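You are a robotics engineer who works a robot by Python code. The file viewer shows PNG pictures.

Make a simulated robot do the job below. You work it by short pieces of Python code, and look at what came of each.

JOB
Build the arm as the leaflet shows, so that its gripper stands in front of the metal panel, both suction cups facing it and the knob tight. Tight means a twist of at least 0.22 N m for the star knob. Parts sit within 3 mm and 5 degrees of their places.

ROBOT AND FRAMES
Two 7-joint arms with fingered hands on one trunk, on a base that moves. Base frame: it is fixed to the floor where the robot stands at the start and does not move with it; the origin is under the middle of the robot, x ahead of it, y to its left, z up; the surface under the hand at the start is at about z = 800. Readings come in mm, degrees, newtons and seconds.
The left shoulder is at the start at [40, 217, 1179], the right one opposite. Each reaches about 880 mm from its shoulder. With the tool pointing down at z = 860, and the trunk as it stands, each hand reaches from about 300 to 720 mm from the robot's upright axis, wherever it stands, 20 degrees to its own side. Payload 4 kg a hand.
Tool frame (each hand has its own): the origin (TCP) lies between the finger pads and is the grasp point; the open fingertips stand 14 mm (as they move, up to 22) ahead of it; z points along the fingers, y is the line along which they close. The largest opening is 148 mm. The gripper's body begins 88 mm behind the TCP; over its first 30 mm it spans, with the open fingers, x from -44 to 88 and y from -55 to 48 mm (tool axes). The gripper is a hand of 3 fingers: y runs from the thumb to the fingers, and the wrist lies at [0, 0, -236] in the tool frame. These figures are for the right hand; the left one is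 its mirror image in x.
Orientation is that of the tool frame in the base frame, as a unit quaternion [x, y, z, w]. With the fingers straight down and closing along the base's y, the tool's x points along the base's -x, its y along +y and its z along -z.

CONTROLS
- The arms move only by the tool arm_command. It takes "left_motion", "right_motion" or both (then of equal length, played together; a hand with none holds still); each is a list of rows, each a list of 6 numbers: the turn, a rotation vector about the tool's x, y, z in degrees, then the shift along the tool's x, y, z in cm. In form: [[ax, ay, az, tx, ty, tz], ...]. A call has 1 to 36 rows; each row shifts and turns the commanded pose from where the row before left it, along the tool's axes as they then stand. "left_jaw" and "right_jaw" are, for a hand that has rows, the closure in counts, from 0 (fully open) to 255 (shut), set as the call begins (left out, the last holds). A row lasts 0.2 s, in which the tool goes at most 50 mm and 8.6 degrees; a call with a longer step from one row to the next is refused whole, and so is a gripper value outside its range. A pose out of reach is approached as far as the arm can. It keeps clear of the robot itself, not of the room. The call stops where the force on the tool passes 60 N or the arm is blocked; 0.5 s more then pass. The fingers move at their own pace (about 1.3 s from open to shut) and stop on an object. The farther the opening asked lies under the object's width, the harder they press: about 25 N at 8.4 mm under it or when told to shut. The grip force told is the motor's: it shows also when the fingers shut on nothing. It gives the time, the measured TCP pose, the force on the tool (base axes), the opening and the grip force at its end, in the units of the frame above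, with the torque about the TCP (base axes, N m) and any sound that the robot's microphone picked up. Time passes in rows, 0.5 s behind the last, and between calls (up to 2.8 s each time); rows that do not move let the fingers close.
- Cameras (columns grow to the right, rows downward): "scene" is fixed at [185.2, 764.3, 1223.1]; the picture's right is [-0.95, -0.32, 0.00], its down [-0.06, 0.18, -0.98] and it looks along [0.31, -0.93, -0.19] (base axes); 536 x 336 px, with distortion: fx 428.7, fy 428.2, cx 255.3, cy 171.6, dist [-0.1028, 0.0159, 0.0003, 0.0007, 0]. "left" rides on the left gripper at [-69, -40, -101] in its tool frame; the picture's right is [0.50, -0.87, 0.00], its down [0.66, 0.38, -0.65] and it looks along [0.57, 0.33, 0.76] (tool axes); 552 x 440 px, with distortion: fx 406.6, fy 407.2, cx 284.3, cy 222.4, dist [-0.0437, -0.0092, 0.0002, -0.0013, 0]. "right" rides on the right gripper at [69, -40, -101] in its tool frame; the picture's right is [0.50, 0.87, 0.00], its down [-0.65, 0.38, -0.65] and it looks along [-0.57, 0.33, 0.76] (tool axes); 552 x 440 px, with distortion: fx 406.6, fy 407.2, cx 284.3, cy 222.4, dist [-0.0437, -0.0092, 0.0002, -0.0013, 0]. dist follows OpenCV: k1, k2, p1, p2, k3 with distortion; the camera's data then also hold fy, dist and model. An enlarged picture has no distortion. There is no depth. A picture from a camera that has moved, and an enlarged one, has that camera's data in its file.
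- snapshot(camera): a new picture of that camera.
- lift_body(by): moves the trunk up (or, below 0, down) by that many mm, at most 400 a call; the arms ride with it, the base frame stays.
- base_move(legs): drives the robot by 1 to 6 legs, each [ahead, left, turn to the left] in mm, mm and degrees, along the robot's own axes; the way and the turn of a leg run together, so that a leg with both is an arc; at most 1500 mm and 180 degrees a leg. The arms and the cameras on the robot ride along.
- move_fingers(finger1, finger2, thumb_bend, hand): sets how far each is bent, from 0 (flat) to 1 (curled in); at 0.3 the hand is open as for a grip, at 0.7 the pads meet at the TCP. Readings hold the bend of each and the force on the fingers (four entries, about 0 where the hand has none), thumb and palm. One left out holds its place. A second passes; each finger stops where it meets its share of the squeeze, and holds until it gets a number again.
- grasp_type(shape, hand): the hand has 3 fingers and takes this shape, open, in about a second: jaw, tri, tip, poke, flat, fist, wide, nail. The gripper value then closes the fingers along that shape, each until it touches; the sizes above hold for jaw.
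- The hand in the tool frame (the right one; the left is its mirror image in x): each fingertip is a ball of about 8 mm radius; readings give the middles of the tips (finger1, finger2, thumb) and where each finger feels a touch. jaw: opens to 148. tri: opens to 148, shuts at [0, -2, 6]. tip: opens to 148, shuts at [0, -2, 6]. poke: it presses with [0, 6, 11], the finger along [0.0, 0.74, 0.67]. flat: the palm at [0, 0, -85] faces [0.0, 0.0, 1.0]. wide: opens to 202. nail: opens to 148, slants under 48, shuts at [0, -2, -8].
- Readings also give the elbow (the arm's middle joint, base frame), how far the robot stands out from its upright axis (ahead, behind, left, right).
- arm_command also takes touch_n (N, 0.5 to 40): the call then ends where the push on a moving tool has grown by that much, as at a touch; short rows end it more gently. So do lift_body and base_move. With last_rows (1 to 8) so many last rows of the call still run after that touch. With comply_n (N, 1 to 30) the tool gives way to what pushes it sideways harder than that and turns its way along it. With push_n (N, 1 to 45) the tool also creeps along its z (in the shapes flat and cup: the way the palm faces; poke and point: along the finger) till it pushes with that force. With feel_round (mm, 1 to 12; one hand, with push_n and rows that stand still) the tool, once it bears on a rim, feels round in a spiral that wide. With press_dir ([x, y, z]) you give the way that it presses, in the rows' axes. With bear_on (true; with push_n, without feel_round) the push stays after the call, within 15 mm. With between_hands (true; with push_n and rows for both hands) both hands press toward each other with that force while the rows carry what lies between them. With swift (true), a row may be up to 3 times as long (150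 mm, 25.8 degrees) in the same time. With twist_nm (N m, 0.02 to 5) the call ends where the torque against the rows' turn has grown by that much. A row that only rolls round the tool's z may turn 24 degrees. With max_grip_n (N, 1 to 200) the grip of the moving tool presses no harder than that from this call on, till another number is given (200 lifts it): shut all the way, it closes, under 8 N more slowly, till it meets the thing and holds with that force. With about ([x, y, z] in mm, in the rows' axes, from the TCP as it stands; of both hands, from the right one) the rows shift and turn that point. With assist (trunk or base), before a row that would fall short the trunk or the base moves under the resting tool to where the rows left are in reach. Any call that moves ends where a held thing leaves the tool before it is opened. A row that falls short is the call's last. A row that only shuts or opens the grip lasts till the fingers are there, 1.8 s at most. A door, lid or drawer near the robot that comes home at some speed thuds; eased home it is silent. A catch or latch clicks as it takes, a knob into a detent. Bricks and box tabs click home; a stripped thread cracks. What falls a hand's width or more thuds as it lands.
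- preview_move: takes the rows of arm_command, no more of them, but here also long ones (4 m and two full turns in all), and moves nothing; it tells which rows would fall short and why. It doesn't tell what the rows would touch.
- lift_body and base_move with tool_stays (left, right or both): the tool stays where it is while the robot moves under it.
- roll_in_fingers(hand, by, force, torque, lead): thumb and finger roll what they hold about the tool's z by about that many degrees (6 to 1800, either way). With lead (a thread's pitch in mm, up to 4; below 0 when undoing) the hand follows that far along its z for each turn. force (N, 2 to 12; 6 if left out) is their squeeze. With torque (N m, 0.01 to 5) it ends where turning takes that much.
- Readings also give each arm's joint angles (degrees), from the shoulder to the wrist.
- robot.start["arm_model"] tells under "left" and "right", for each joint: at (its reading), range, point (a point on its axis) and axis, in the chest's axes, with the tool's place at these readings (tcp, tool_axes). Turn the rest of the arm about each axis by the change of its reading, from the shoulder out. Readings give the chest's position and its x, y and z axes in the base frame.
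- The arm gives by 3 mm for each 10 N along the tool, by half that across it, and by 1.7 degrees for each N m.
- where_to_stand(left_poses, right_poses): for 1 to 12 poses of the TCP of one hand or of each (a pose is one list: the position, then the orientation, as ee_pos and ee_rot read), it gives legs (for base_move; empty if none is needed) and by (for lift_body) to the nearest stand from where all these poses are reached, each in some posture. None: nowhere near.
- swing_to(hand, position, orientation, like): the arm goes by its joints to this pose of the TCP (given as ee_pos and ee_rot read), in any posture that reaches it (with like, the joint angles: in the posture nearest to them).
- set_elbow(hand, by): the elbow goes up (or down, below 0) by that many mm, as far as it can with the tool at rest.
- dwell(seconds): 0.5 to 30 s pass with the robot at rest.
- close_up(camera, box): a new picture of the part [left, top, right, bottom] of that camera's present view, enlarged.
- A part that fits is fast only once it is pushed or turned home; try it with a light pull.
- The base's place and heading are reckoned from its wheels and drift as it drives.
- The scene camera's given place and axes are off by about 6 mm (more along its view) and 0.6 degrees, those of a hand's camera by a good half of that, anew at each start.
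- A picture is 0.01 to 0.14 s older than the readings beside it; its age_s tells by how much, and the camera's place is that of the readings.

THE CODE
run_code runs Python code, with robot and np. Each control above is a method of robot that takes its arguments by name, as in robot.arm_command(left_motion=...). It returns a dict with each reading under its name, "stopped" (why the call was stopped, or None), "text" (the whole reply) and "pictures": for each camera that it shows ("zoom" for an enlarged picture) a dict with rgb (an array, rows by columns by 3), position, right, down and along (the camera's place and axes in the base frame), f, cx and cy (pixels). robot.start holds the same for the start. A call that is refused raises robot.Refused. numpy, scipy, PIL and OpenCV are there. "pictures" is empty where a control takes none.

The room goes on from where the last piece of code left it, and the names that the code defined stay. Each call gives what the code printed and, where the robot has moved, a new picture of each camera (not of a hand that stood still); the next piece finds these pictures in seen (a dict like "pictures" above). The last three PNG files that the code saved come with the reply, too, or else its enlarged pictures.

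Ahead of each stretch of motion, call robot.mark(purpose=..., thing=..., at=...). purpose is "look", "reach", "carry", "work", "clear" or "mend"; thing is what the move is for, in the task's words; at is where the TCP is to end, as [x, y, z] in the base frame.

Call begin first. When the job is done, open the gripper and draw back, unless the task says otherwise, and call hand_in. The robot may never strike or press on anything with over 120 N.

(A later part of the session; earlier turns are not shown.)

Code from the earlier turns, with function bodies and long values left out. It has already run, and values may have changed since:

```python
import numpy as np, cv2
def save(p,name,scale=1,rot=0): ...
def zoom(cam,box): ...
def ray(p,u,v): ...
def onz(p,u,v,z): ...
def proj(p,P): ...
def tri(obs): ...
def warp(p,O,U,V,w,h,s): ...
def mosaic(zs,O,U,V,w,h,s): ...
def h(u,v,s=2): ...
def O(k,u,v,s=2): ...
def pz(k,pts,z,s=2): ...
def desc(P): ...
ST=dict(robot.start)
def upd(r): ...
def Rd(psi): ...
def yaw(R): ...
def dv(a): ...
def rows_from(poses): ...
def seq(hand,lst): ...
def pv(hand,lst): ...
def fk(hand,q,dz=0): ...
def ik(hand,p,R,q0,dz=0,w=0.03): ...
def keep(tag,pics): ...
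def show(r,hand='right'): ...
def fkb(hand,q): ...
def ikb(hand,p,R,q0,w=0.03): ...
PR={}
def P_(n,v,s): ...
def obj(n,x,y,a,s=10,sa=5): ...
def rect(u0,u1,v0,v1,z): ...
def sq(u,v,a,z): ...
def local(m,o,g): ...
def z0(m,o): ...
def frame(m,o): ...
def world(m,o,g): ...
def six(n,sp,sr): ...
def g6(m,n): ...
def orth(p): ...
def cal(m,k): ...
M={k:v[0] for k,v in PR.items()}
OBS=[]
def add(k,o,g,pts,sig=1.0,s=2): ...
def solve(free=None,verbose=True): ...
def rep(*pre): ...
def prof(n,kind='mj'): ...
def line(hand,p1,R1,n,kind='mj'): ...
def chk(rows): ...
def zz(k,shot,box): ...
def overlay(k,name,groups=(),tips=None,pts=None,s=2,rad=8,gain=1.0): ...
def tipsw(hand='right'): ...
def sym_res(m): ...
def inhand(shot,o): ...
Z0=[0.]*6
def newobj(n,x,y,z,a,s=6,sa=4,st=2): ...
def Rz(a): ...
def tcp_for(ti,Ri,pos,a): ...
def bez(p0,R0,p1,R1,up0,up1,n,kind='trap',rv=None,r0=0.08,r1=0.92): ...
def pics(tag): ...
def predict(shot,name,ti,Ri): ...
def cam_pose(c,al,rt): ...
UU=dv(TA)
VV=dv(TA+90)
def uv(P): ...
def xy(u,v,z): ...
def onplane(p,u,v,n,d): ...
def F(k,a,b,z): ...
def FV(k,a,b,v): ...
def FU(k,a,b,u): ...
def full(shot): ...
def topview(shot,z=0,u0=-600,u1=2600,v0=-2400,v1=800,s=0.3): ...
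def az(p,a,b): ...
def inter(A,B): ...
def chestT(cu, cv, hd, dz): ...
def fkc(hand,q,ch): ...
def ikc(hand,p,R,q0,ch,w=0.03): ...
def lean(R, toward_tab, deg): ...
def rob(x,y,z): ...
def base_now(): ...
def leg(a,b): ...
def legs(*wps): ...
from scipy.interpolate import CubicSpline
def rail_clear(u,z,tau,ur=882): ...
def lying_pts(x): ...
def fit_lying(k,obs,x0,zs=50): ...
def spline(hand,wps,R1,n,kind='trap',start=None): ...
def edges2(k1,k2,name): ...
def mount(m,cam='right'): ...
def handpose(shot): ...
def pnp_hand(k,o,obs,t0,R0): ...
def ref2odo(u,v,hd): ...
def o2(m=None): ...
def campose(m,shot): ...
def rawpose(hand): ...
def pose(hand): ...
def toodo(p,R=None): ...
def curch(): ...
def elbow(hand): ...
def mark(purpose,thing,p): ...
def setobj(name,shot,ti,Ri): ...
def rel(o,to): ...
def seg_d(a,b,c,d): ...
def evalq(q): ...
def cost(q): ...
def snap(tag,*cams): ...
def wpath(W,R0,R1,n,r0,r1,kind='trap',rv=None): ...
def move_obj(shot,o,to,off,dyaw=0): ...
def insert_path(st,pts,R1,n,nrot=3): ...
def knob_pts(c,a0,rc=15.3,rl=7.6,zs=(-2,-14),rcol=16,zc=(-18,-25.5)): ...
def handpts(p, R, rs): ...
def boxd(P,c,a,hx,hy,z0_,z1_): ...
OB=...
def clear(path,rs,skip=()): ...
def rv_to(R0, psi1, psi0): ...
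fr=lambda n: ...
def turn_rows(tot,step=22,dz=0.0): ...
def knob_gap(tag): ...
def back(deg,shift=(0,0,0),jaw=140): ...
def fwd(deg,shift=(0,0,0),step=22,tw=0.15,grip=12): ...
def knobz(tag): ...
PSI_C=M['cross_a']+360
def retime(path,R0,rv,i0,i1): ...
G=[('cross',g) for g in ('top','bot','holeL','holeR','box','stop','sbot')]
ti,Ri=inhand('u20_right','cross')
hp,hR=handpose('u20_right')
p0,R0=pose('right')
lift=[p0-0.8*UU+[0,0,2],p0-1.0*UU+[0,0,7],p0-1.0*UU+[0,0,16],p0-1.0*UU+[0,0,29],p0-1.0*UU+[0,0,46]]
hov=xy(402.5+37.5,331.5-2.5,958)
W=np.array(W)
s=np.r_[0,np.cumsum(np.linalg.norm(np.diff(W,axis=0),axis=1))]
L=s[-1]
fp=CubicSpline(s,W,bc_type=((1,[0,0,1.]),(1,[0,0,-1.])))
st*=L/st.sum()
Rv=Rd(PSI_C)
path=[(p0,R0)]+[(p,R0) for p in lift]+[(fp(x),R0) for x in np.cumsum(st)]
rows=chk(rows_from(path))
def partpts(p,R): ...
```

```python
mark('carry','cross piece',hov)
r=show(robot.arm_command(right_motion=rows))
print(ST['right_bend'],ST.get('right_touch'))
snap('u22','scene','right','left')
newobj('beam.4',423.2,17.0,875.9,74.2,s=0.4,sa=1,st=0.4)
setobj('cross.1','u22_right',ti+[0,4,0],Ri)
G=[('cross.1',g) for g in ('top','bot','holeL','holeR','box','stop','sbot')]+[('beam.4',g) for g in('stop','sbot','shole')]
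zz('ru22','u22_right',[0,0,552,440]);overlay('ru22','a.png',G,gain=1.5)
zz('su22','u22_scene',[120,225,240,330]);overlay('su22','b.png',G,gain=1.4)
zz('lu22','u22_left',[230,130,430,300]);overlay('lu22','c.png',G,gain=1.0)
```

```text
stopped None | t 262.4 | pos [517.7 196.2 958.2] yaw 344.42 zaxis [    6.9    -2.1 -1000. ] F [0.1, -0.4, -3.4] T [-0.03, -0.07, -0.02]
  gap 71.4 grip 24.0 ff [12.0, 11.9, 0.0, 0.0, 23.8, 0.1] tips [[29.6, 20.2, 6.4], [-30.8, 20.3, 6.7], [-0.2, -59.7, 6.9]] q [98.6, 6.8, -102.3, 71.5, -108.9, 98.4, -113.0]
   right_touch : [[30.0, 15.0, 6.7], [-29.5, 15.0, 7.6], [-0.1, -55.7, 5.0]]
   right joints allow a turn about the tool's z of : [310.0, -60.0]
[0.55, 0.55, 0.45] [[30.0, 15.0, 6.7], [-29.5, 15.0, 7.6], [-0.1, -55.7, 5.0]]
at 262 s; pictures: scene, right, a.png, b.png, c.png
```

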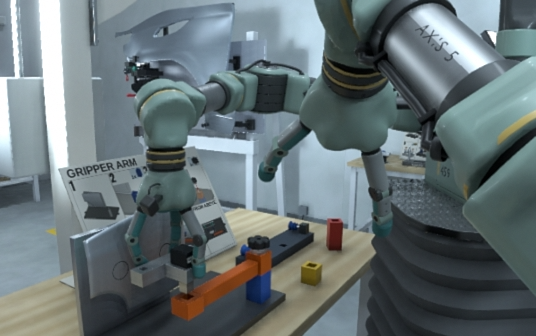

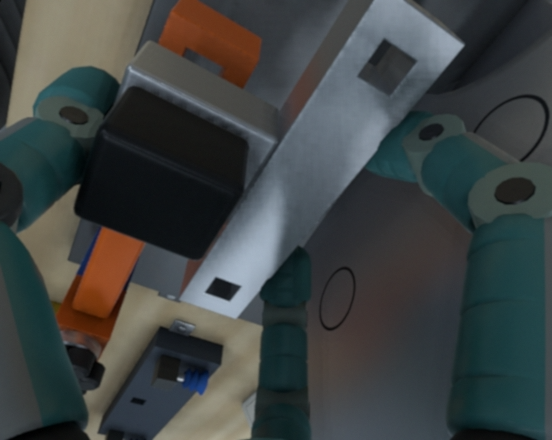

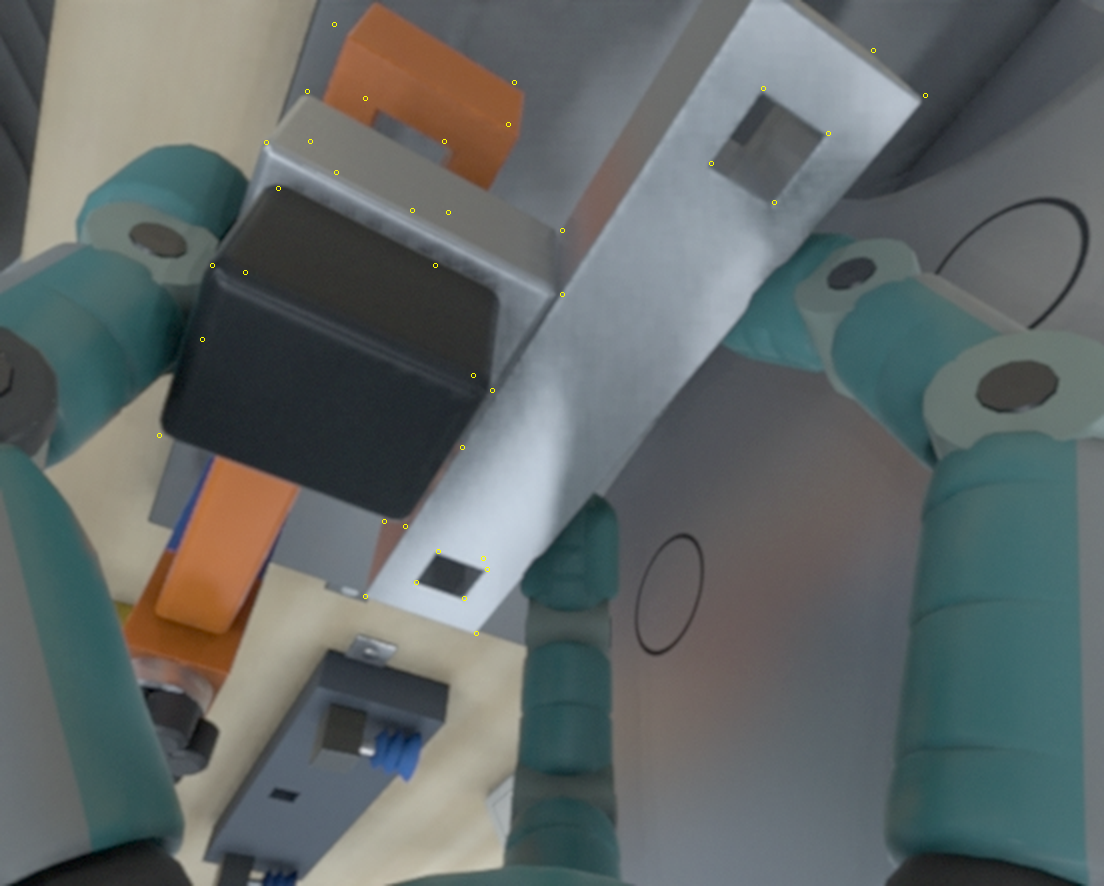

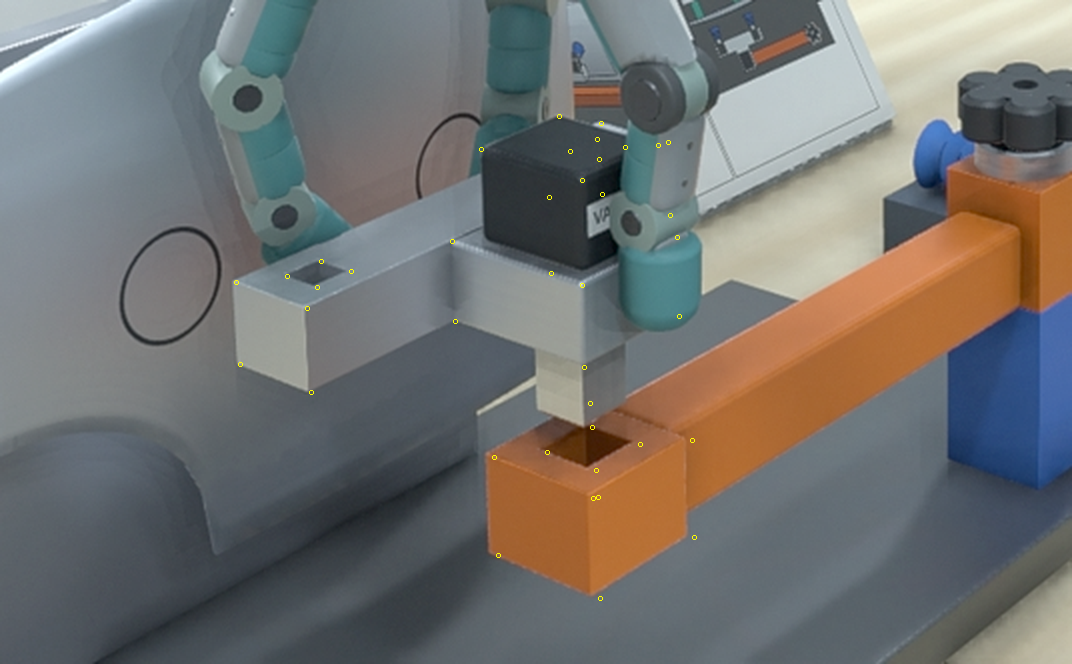

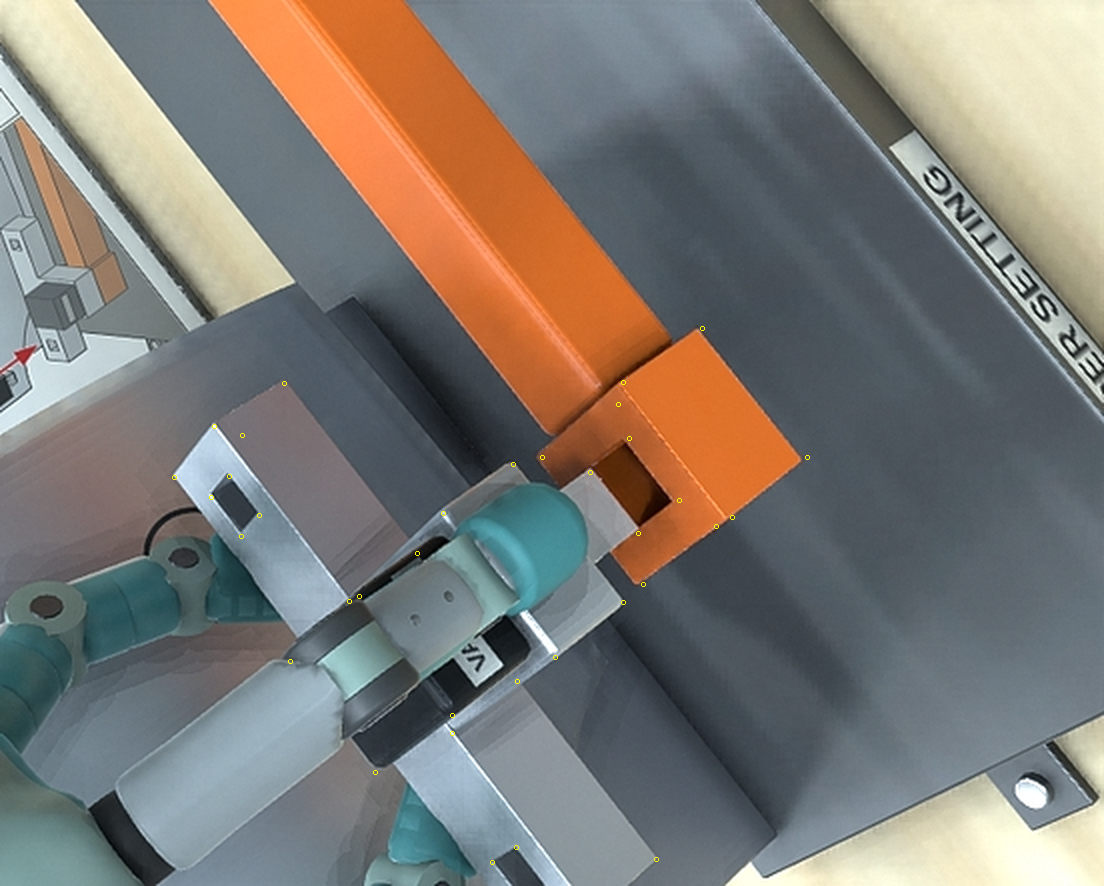

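```python
_local0=local
def local(m,o,g):
    b=o.split('.')[0]
    if b=='cross' and g=='peg': return sq(m['peg_c'],0,m['peg_a'],-m['peg_h'])
    if b in('cupA','cupB') and g=='peg': return sq(0,0,m['cpeg_a'],-m['cpeg_h'])
    return _local0(m,o,g)
for k,v,s in (('peg_c',0,1.5),('peg_a',7.9,0.5),('peg_h',24,2),('cpeg_a',4.9,0.5),('cpeg_h',18,4)): P_(k,v,s);M[k]=float(v)
G2=G+[('cross.1','peg')]
zz('su22b','u22_scene',[160,265,210,325]);overlay('su22b','a.png',G2,gain=1.4)
zz('lu22b','u22_left',[315,185,385,255]);overlay('lu22b','b.png',G2,gain=1.0)
zz('ru22b','u22_right',[130,0,290,110]);overlay('ru22b','c.png',G2,gain=1.5)
```

```text
at 262 s; pictures: a.png, b.png, c.png
```

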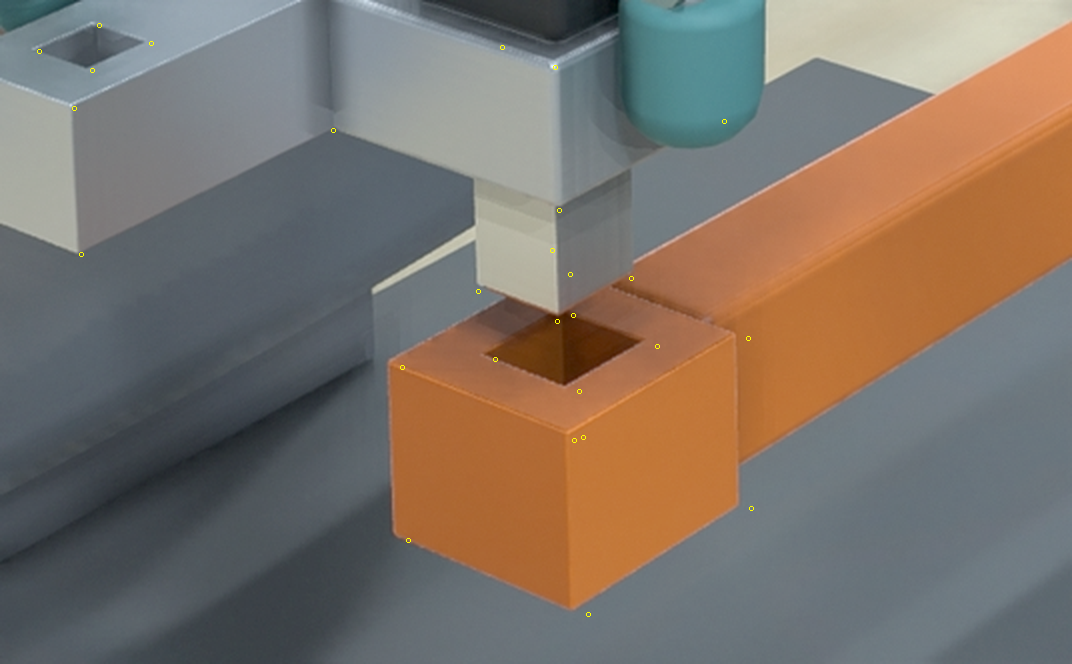

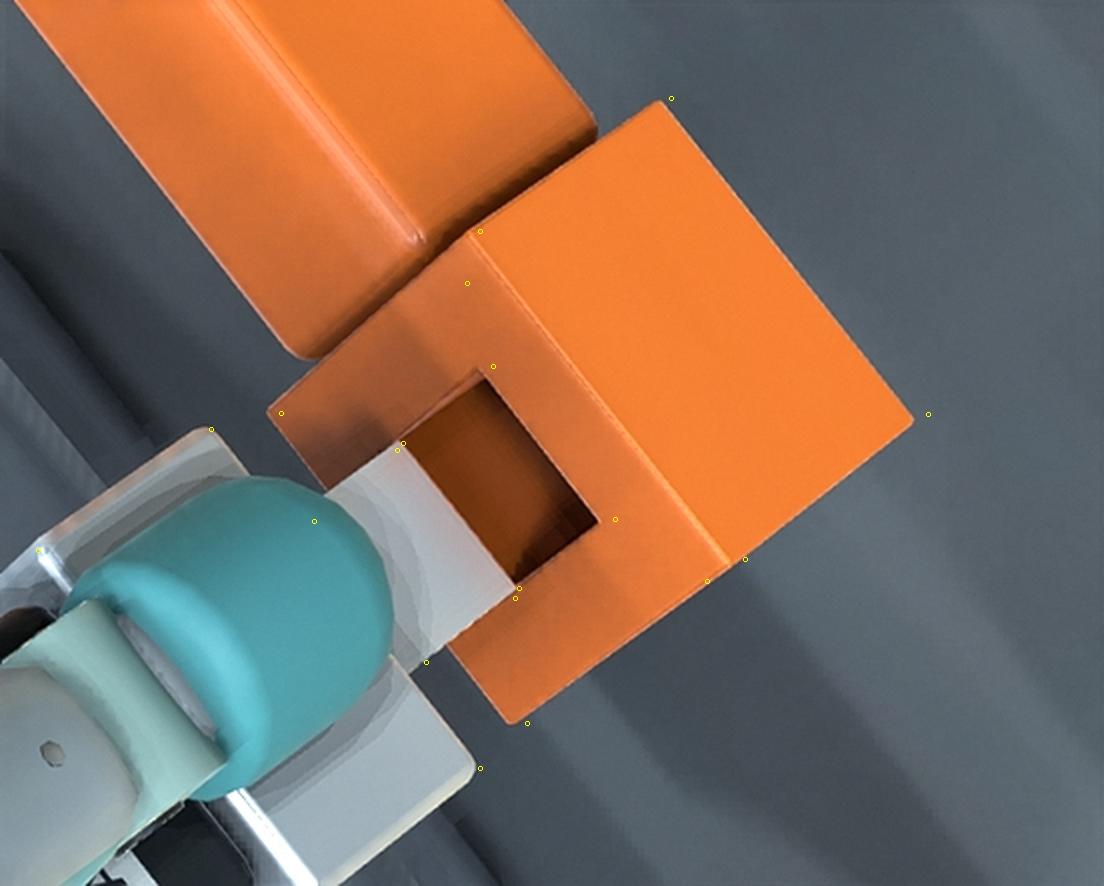

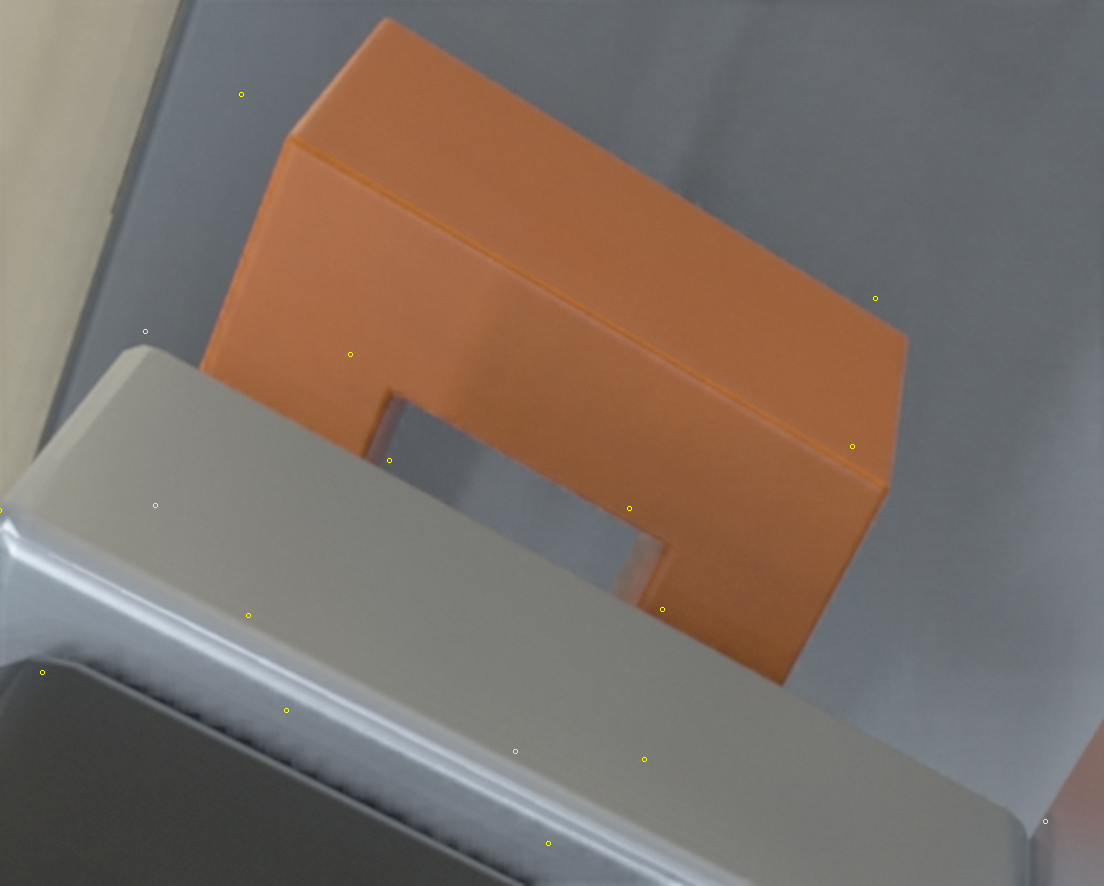

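```python
def idx(k,o,g,q):
    P=(proj(cal(M,k),world(M,o,g))+.5)*2-.5;return int(np.argmin(np.linalg.norm(P-q,axis=1)))
add('su22b','beam.4','stop',[(388,364),(567,433),(736,334)],1.0)
add('su22b','beam.4','sbot',[(393,536),(572,610),(739,505)],1.0)
add('su22b','beam.4','shole',[(482,355),(565,387),(644,341)],1.0)
add('su22b','cross.1','peg',[(477,286),(557,316),(632,274)],1.0)
add('su22b','cross.1','holeL',[(34,48),(94,22),(148,40),(88,68)],1.0)
add('su22b','cross.1','top',[(71,106)],1.0);add('su22b','cross.1','bot',[(78,253)],1.0)
add('su22','cross.1','top',[(233,281)],1.5);add('su22','cross.1','bot',[(238,362)],1.5)
add('lu22b','beam.4','stop',[(265,412),(470,232),(731,567),(511,727)],1.0)
add('lu22b','beam.4','sbot',[(660,98),(916,421)],1.0)
add('lu22b','beam.4','shole',[(481,369),(601,522)],1.0)
add('lu22b','cross.1','peg',[(399,440),(516,589)],1.0)
add('lu22','cross.1','top',[(174,476),(215,423)],1.0);add('lu22','cross.1','bot',[(284,381),(656,858)],1.2)
add('ru22b','beam.4','stop',[(290,136),(890,489)],2.0)
add('ru22b','beam.4','sbot',[(386,15),(909,337)],2.0)
add('ru22b','cross.1','peg',[(394,394),(664,541)],3.0)
add('ru22','cross.1','top',[(921,101),(365,596),(474,633)],1.0)
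add('ru22','cross.1','holeL',[(763,92),(827,135),(774,205),(711,167)],1.0)
add('ru22','cross.1','holeR',[(437,552),(487,571),(464,599),(415,582)],1.0)
for i in range(3): PR['u22_left_p%d'%i]=(0,1.5);PR['u22_right_p%d'%i]=(0,1.5)
solve(free=lambda n:n.startswith(('u22_','beam.4','cross.1','peg_')),verbose=False)
def resid(keys):
    for k,o,g,i,uv_,sig in OBS:
        if k in keys:
            e=proj(cal(M,k),world(M,o,g))[i]-uv_
            if np.linalg.norm(e)>2*sig: print(k,o,g,i,e.round(1))
resid(('su22','su22b','lu22','lu22b','ru22','ru22b'))
rel('beam.4','post');rel('cross.1','beam.4');print({k:round(M[k],2) for k in M if k.startswith('peg')})
tb,Rb=frame(M,'beam.4');print('peg bottom in beam frame',((world(M,'cross.1','peg')-tb)@Rb).round(2),((world(M,'cross.1','peg').mean(0)-tb)@Rb).round(2))
overlay('su22b','a.png',G2,gain=1.4);overlay('lu22b','b.png',G2,gain=1.0);overlay('ru22b','c.png',G2,gain=1.5)
```

```text
ru22b cross.1 peg 3 [-6.2 34.4]
ru22b cross.1 peg 2 [-1.8 36.9]
beam.4 in post [-0.1  0.2 60.1] rot [-0.02, -0.05, 89.28]
cross.1 in beam.4 [200.8  -1.1  61.8] rot [-0.16, 0.08, -89.53]
{'peg_c': np.float64(-0.19), 'peg_a': np.float64(8.04), 'peg_h': np.float64(23.4)}
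peg bottom in beam frame [[192.6   7.   38.4]
 [192.7  -9.1  38.5]
 [208.8  -8.9  38.4]
 [208.7   7.1  38.4]] [200.7  -1.   38.4]
at 262 s; pictures: a.png, b.png, c.png
```

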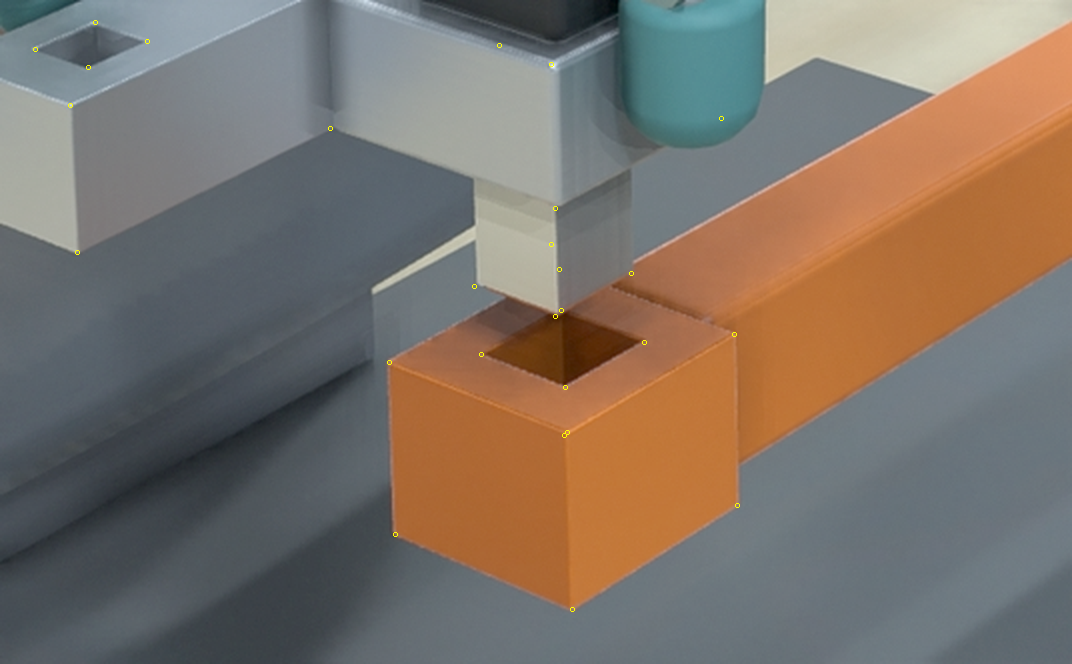

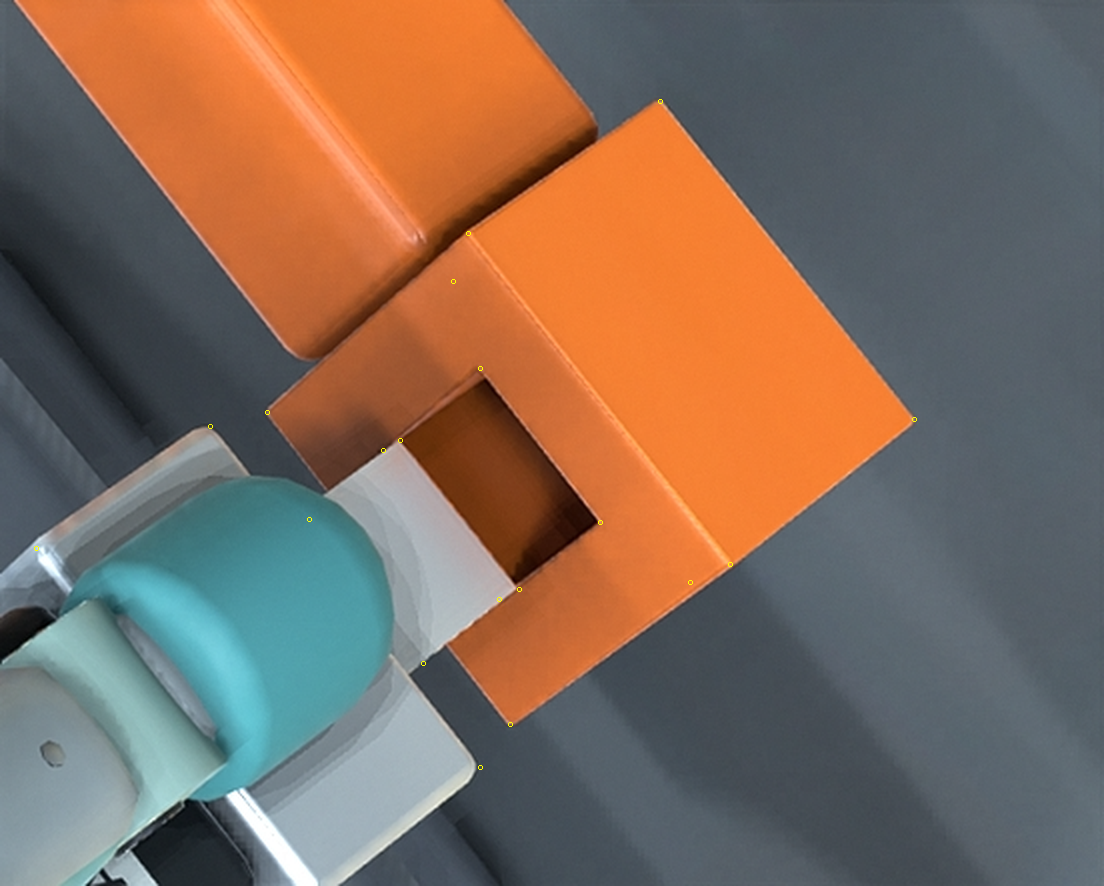

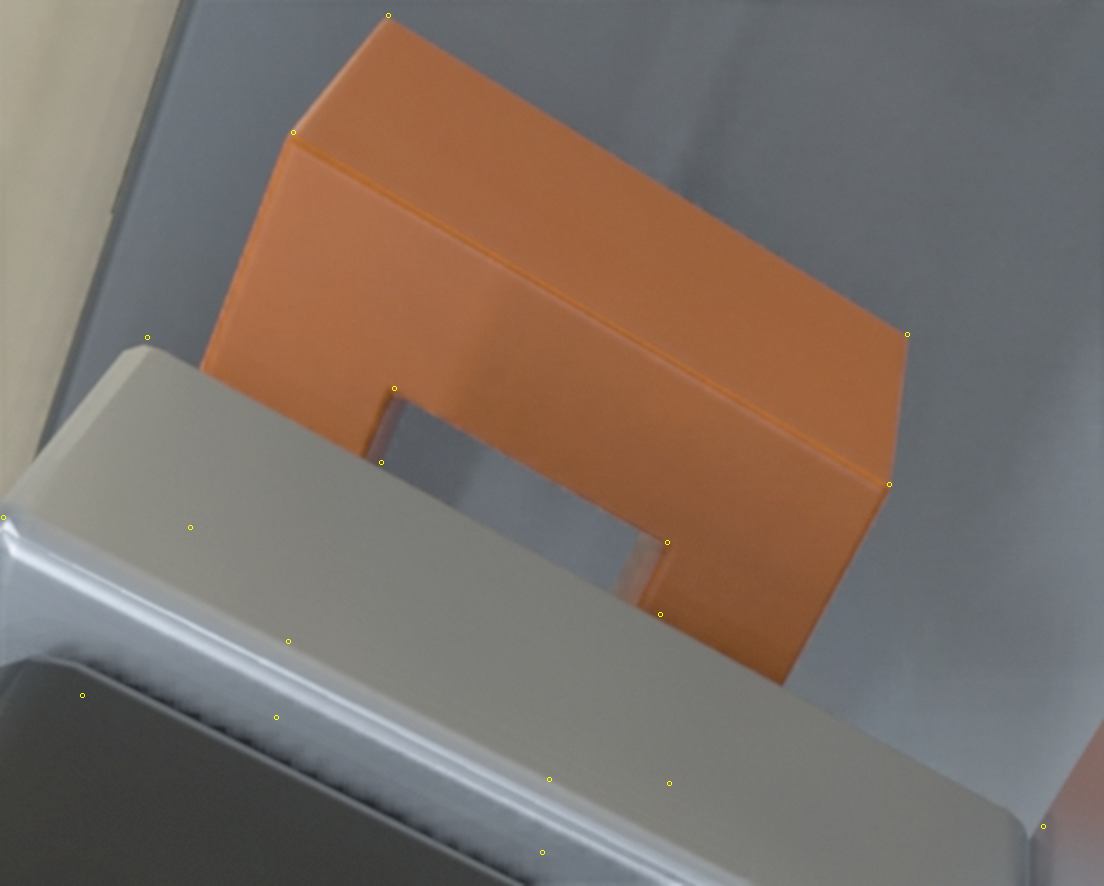

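```python
OBS[:]=[o for o in OBS if not(o[0]=='ru22b' and o[2]=='peg')]
add('ru22b','beam.4','shole',[(390,390),(669,543)],2.0)
solve(free=lambda n:n.startswith(('u22_','beam.4','cross.1','peg_')),verbose=False)
rel('beam.4','post');rel('cross.1','beam.4');print({k:round(M[k],2) for k in M if k.startswith('peg')})
tb,Rb=frame(M,'beam.4');pb=(world(M,'cross.1','peg').mean(0)-tb)@Rb;print(pb.round(2))
d=Rb@np.array([M['L']-pb[0],-pb[1],0]);print(d)
dz=M['cross.1_z']-(M['beam.4_z']+M['h_small']);print('to go',dz)
p0,R0=pose('right')
zs=[2,5,8,10.5,13,16,20,24,28,31,33,34.5,36,37.5]
fs=[0.5,1]+[1]*12
path=[(p0,R0)]+[(p0+d*f-[0,0,z],R0) for f,z in zip(fs,zs)]
mark('carry','cross piece',p0+d-[0,0,dz])
r=show(robot.arm_command(right_motion=chk(rows_from(path)),touch_n=7))
print('went',p0[2]-pose('right')[0][2])
snap('u23','scene','right','left')
zz('su23','u23_scene',[130,255,220,330]);overlay('su23','a.png',[('beam.4','stop'),('beam.4','sbot')],gain=1.4)
zz('lu23','u23_left',[270,165,400,285]);overlay('lu23','b.png',[('beam.4','stop'),('beam.4','sbot')],gain=1.0)
```

```text
beam.4 in post [-0.1  0.3 60.1] rot [-0.01, -0.05, 89.29]
cross.1 in beam.4 [200.7  -1.2  61.7] rot [-0.18, -0.02, -89.47]
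{'peg_c': np.float64(-0.43), 'peg_a': np.float64(7.96), 'peg_h': np.float64(23.12)}
[200.6  -0.8  38.6]
[-1.  -0.4 -0. ]
to go 34.26729116056458
rows 14 max turn 0.0 max step 4.0
stopped stopped in row 14 (right hand): the force on the tool changed by as much as was asked; the commanded pose now lies on the row's line, as far along as the tool got | t 266.0 | pos [516.4 196.9 923.4] yaw 344.26 zaxis [    1.3    -1.5 -1000. ] F [0.1, 0.7, 0.0] T [0.04, -0.01, -0.05]
  gap 71.2 grip 23.9 ff [12.0, 12.3, 0.1, 0.1, 24.6, 0.0] tips [[29.6, 20.2, 6.4], [-28.4, 19.8, 6.8], [0.1, -61.0, 7.1]] q [95.2, 6.8, -103.2, 71.6, -110.1, 95.3, -111.1]
   right_touch : [[30.2, 14.7, 7.4], [-28.6, 14.9, 6.5], [0.3, -55.3, 4.4]]
   right joints allow a turn about the tool's z of : [310.0, -60.0]
   stopped in row 14 (right hand) : the force on the tool changed by as much as was asked; the commanded pose now lies on the row's line, as far along as the tool got
went 34.80000000000007
at 266 s; pictures: scene, right, a.png, b.png
```

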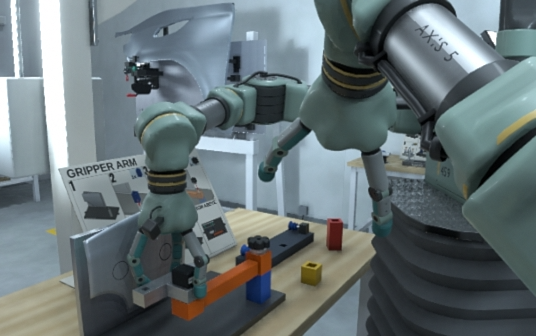

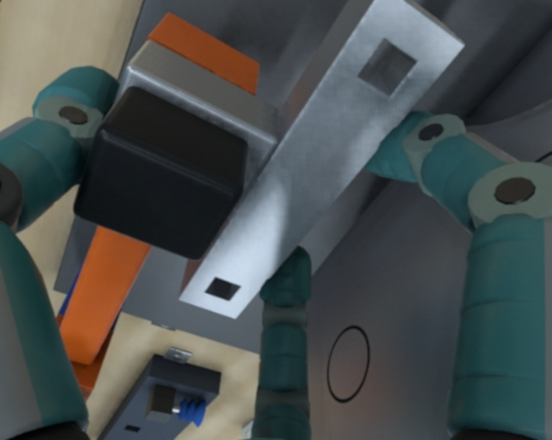

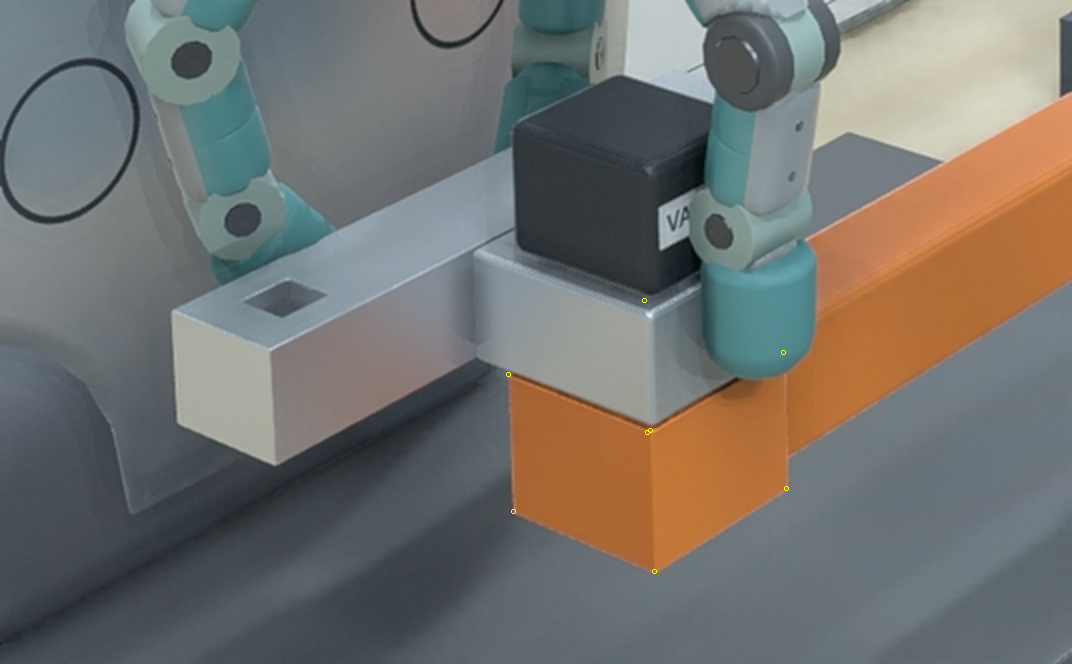

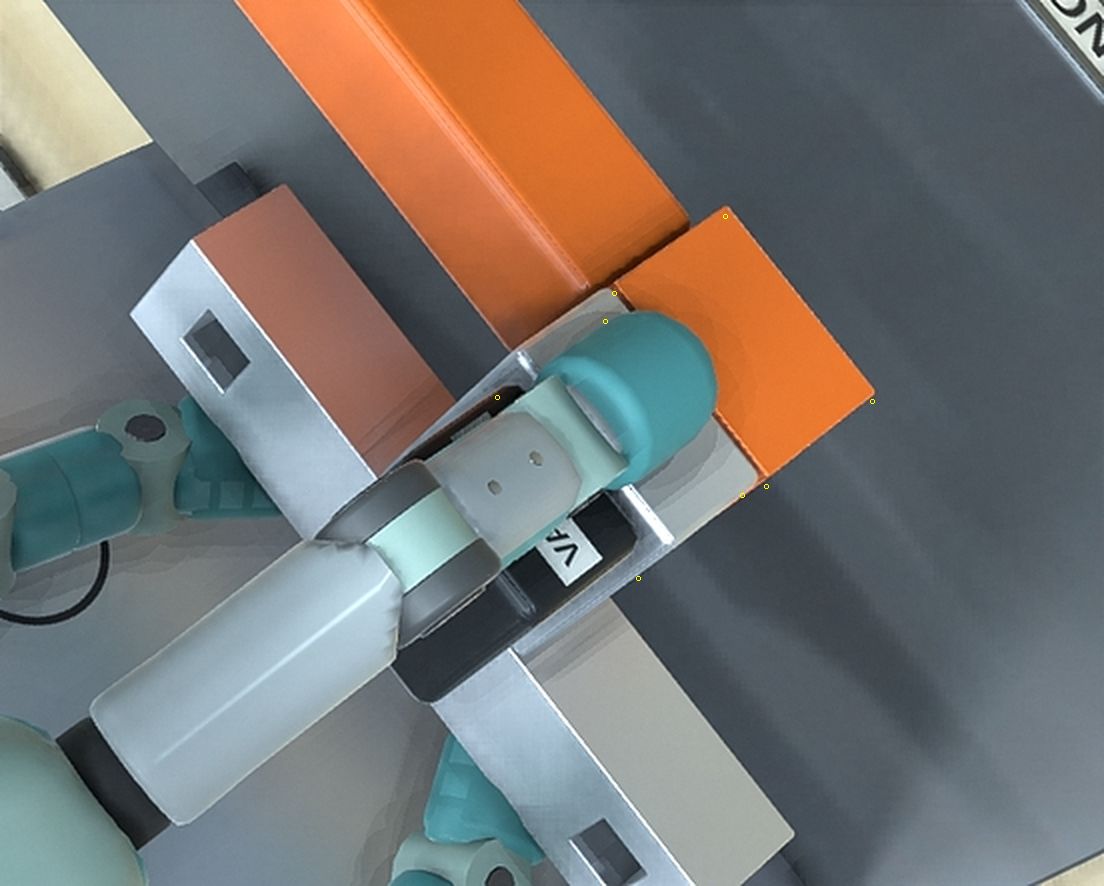

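```python
p0,R0=pose('right')
path=[(p0,R0)]+[(p0-3.2*f*UU+0.5*f*VV-[0,0,1.0*min(1,2*f)],Rz(0.15*f)*R0) for f in (0.2,0.45,0.7,0.9,1.0)]
mark('work','cross piece',path[-1][0])
r=show(robot.arm_command(right_motion=chk(rows_from(path))+[Z0,Z0],touch_n=9))
snap('u24','scene','right','left')
zz('su24','u24_scene',[130,255,220,330]);edges2('su23','su24','a.png')
```

```text
rows 5 max turn 0.0 max step 1.0
stopped None | t 267.5 | pos [513.6 197.7 923.9] yaw 344.42 zaxis [    1.5     1.3 -1000. ] F [1.4, 0.9, 1.0] T [0.01, 0.02, 0.0]
  gap 71.2 grip 24.1 ff [12.4, 12.7, 0.0, 0.0, 23.6, 0.0] tips [[29.6, 20.2, 6.4], [-28.4, 19.8, 6.8], [0.5, -60.4, 6.8]] q [95.3, 6.9, -103.2, 72.3, -110.3, 95.2, -110.5]
   left_mean force : [0.34, -0.05, -0.15]
   right_mean force : [1.83, 0.33, 1.4]
   right_touch : [[30.2, 15.3, 6.8], [-29.0, 15.1, 6.4], [0.4, -55.8, 6.0]]
   right joints allow a turn about the tool's z of : [300.0, -60.0]
at 268 s; pictures: scene, a.png
```

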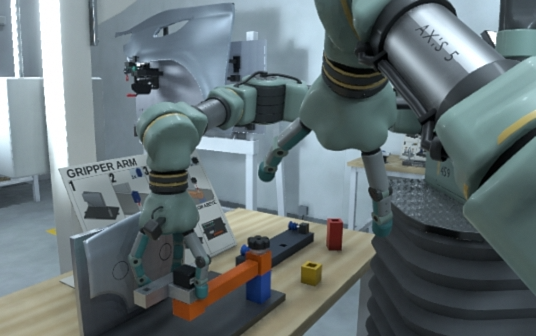

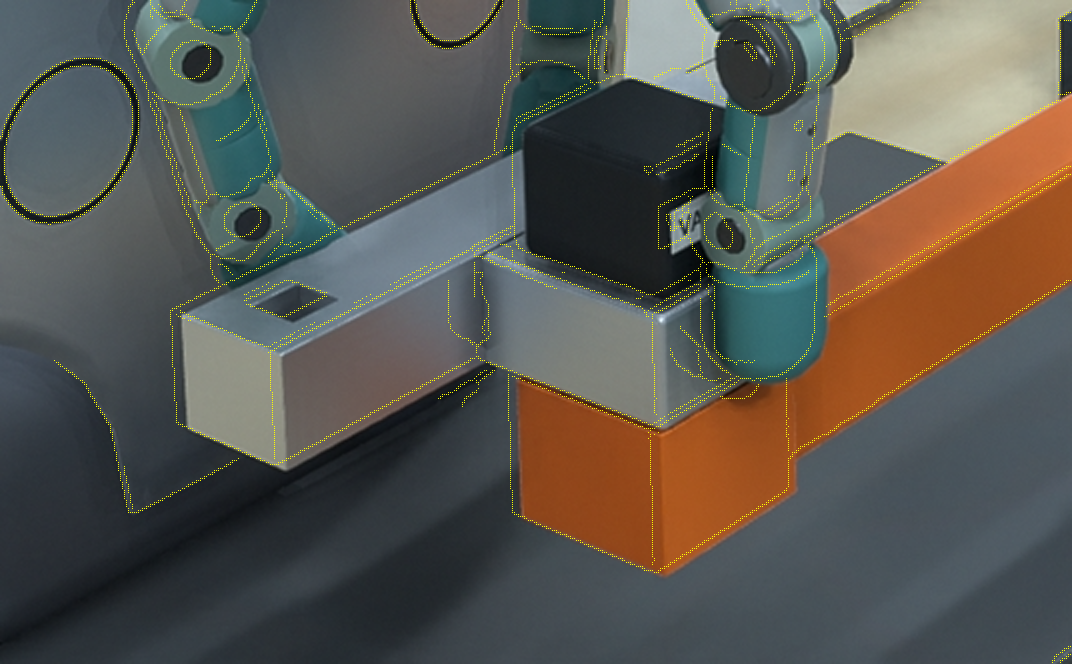

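```python
def cup_pts(o,hz=15.0,prof_=((10.6,4),(18.5,4),(18.5,6.5),(23,11),(26.5,7.5),(30.5,12),(34,8),(40.5,14))):
    t,R=frame(M,o);P=[]
    for x,r_ in prof_:
        for a in np.linspace(0,2*np.pi,24,endpoint=False): P.append(t+R@np.array([x,r_*np.cos(a),hz+r_*np.sin(a)]))
    return np.array(P)
zz('su24c','u24_scene',[278,214,318,244])
GA=[('cupA','top'),('cupA','bot')]
overlay('su24c','a.png',GA,pts=cup_pts('cupA'),gain=1.6)
overlay('ru20b','b.png',GA,pts=cup_pts('cupA'),gain=1.8)
zz('lu24c','u24_left',[165,25,225,85]);overlay('lu24c','c.png',[('cupB','top'),('cupB','bot')],pts=cup_pts('cupB'),gain=1.2)
```

```text
at 268 s; pictures: a.png, b.png, c.png
```

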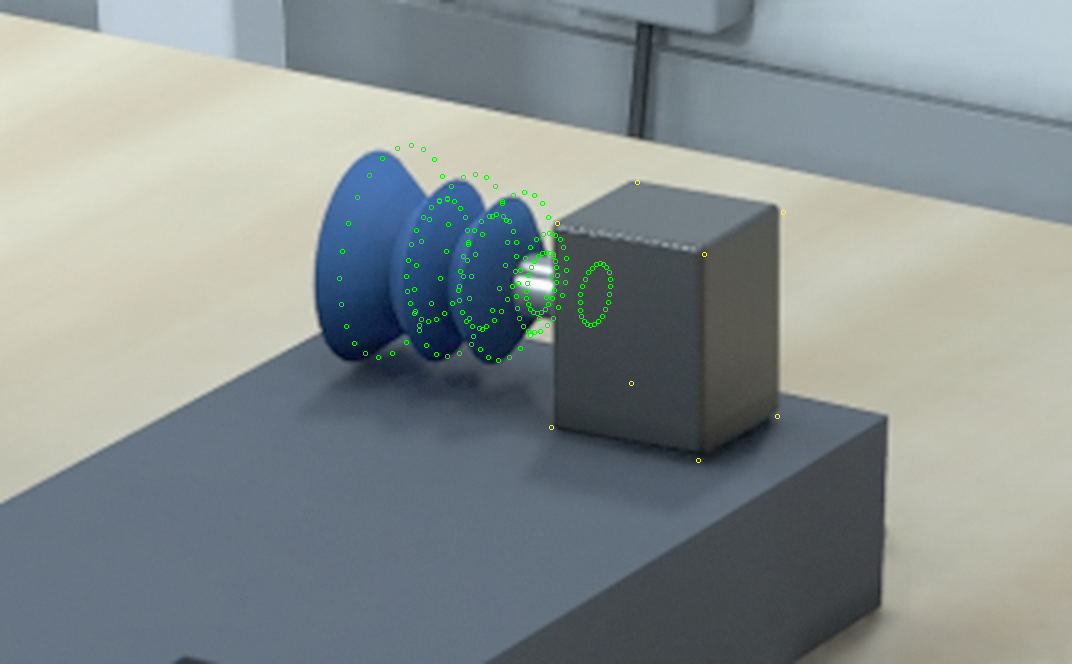

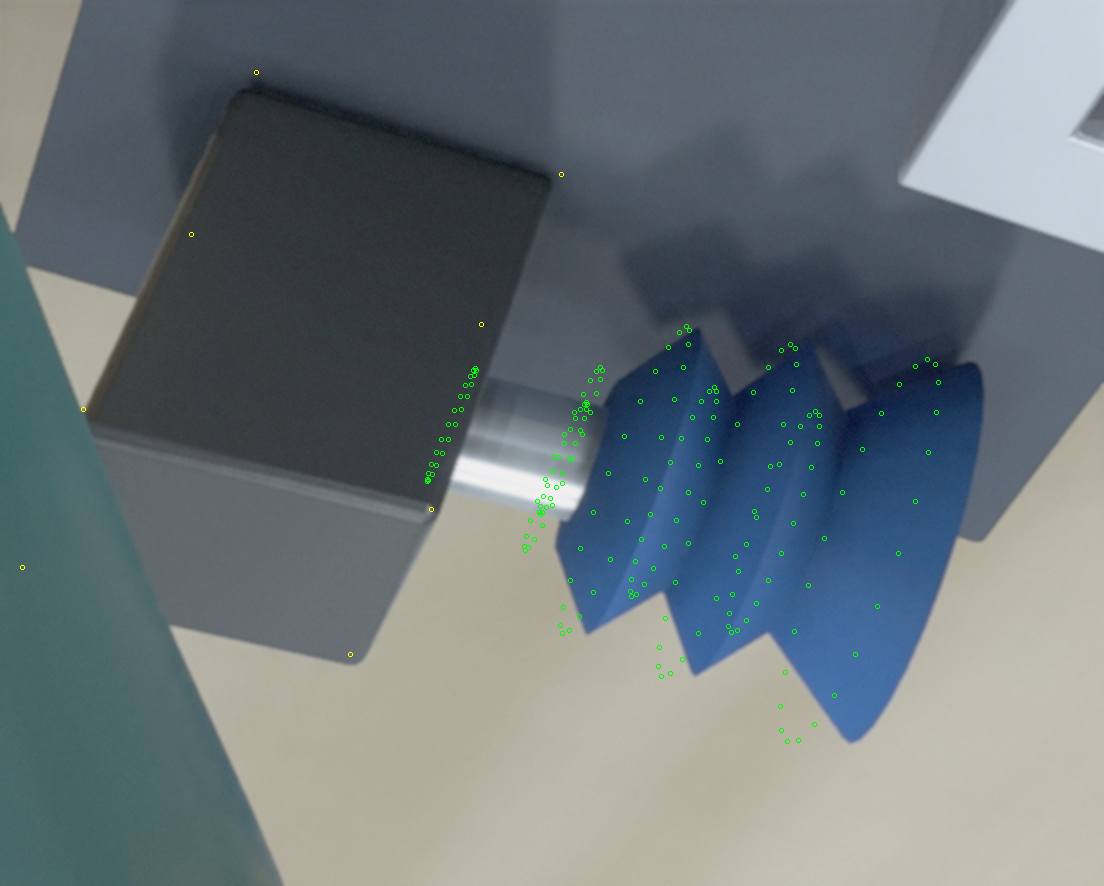

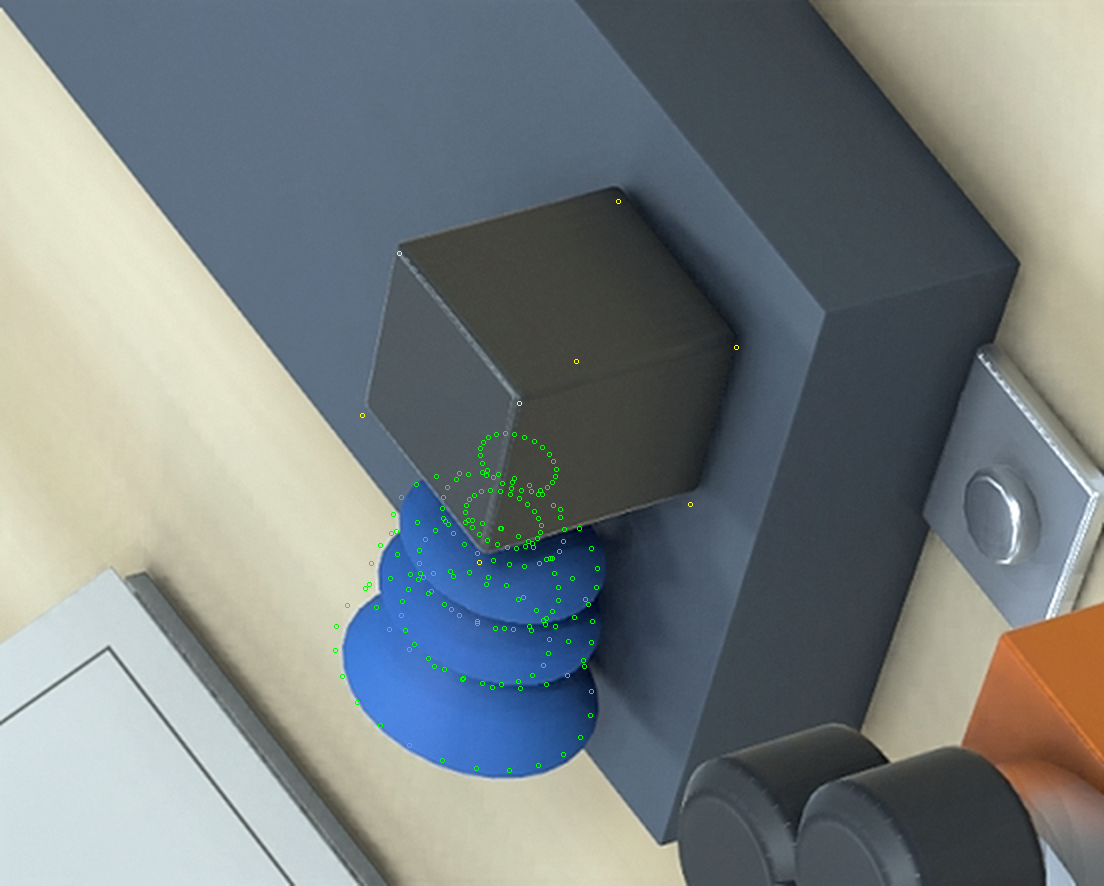

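```python
p0,R0=pose('right')
p1=p0+[0,0,62]-6*VV
path=[(p0,R0)]+[(p0+[0,0,z]-v*VV,R0) for z,v in ((4,0),(14,0),(30,0),(46,1.5),(57,4),(62,6))]
mark('clear','cross piece',p1)
r=show(robot.arm_command(right_motion=[Z0]+chk(rows_from(path)),right_jaw=35))
snap('u25','scene','right','left')
newobj('beam.5',423.2,17.2,875.9,74.1,s=0.4,sa=1,st=0.4)
tb,Rb=frame(M,'beam.5');c=tb+Rb@[200,0,27.8];newobj('cross.2',c[0],c[1],c[2],-15.9,s=1.5,sa=2,st=2)
G=[('cross.2',g) for g in ('top','bot','holeL','holeR','box')]+[('beam.5',g) for g in('stop','sbot','ttop','tbot')]
zz('ru25','u25_right',[60,0,420,290]);overlay('ru25','a.png',G,gain=1.5)
zz('su25','u25_scene',[130,255,220,330]);overlay('su25','b.png',G,gain=1.4)
zz('lu25','u25_left',[270,165,400,305]);overlay('lu25','c.png',G,gain=1.0)
```

```text
rows 6 max turn 0.0 max step 16.1
stopped None | t 270.4 | pos [510.4 191.4 983.1] yaw 344.42 zaxis [    1.5     1.3 -1000. ] F [-0.3, -0.3, 0.0] T [0.03, -0.02, -0.01]
  gap 129.3 grip 0.0 ff [0.0, 0.0, 0.1, 0.1, 0.0, 0.0] tips [[62.2, 36.0, 5.8], [-62.5, 36.6, 6.2], [0.1, -72.7, 6.4]] q [101.6, 7.9, -102.2, 73.9, -107.1, 99.9, -112.7]
   right joints allow a turn about the tool's z of : [310.0, -60.0]
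at 270 s; pictures: scene, right, a.png, b.png, c.png
```

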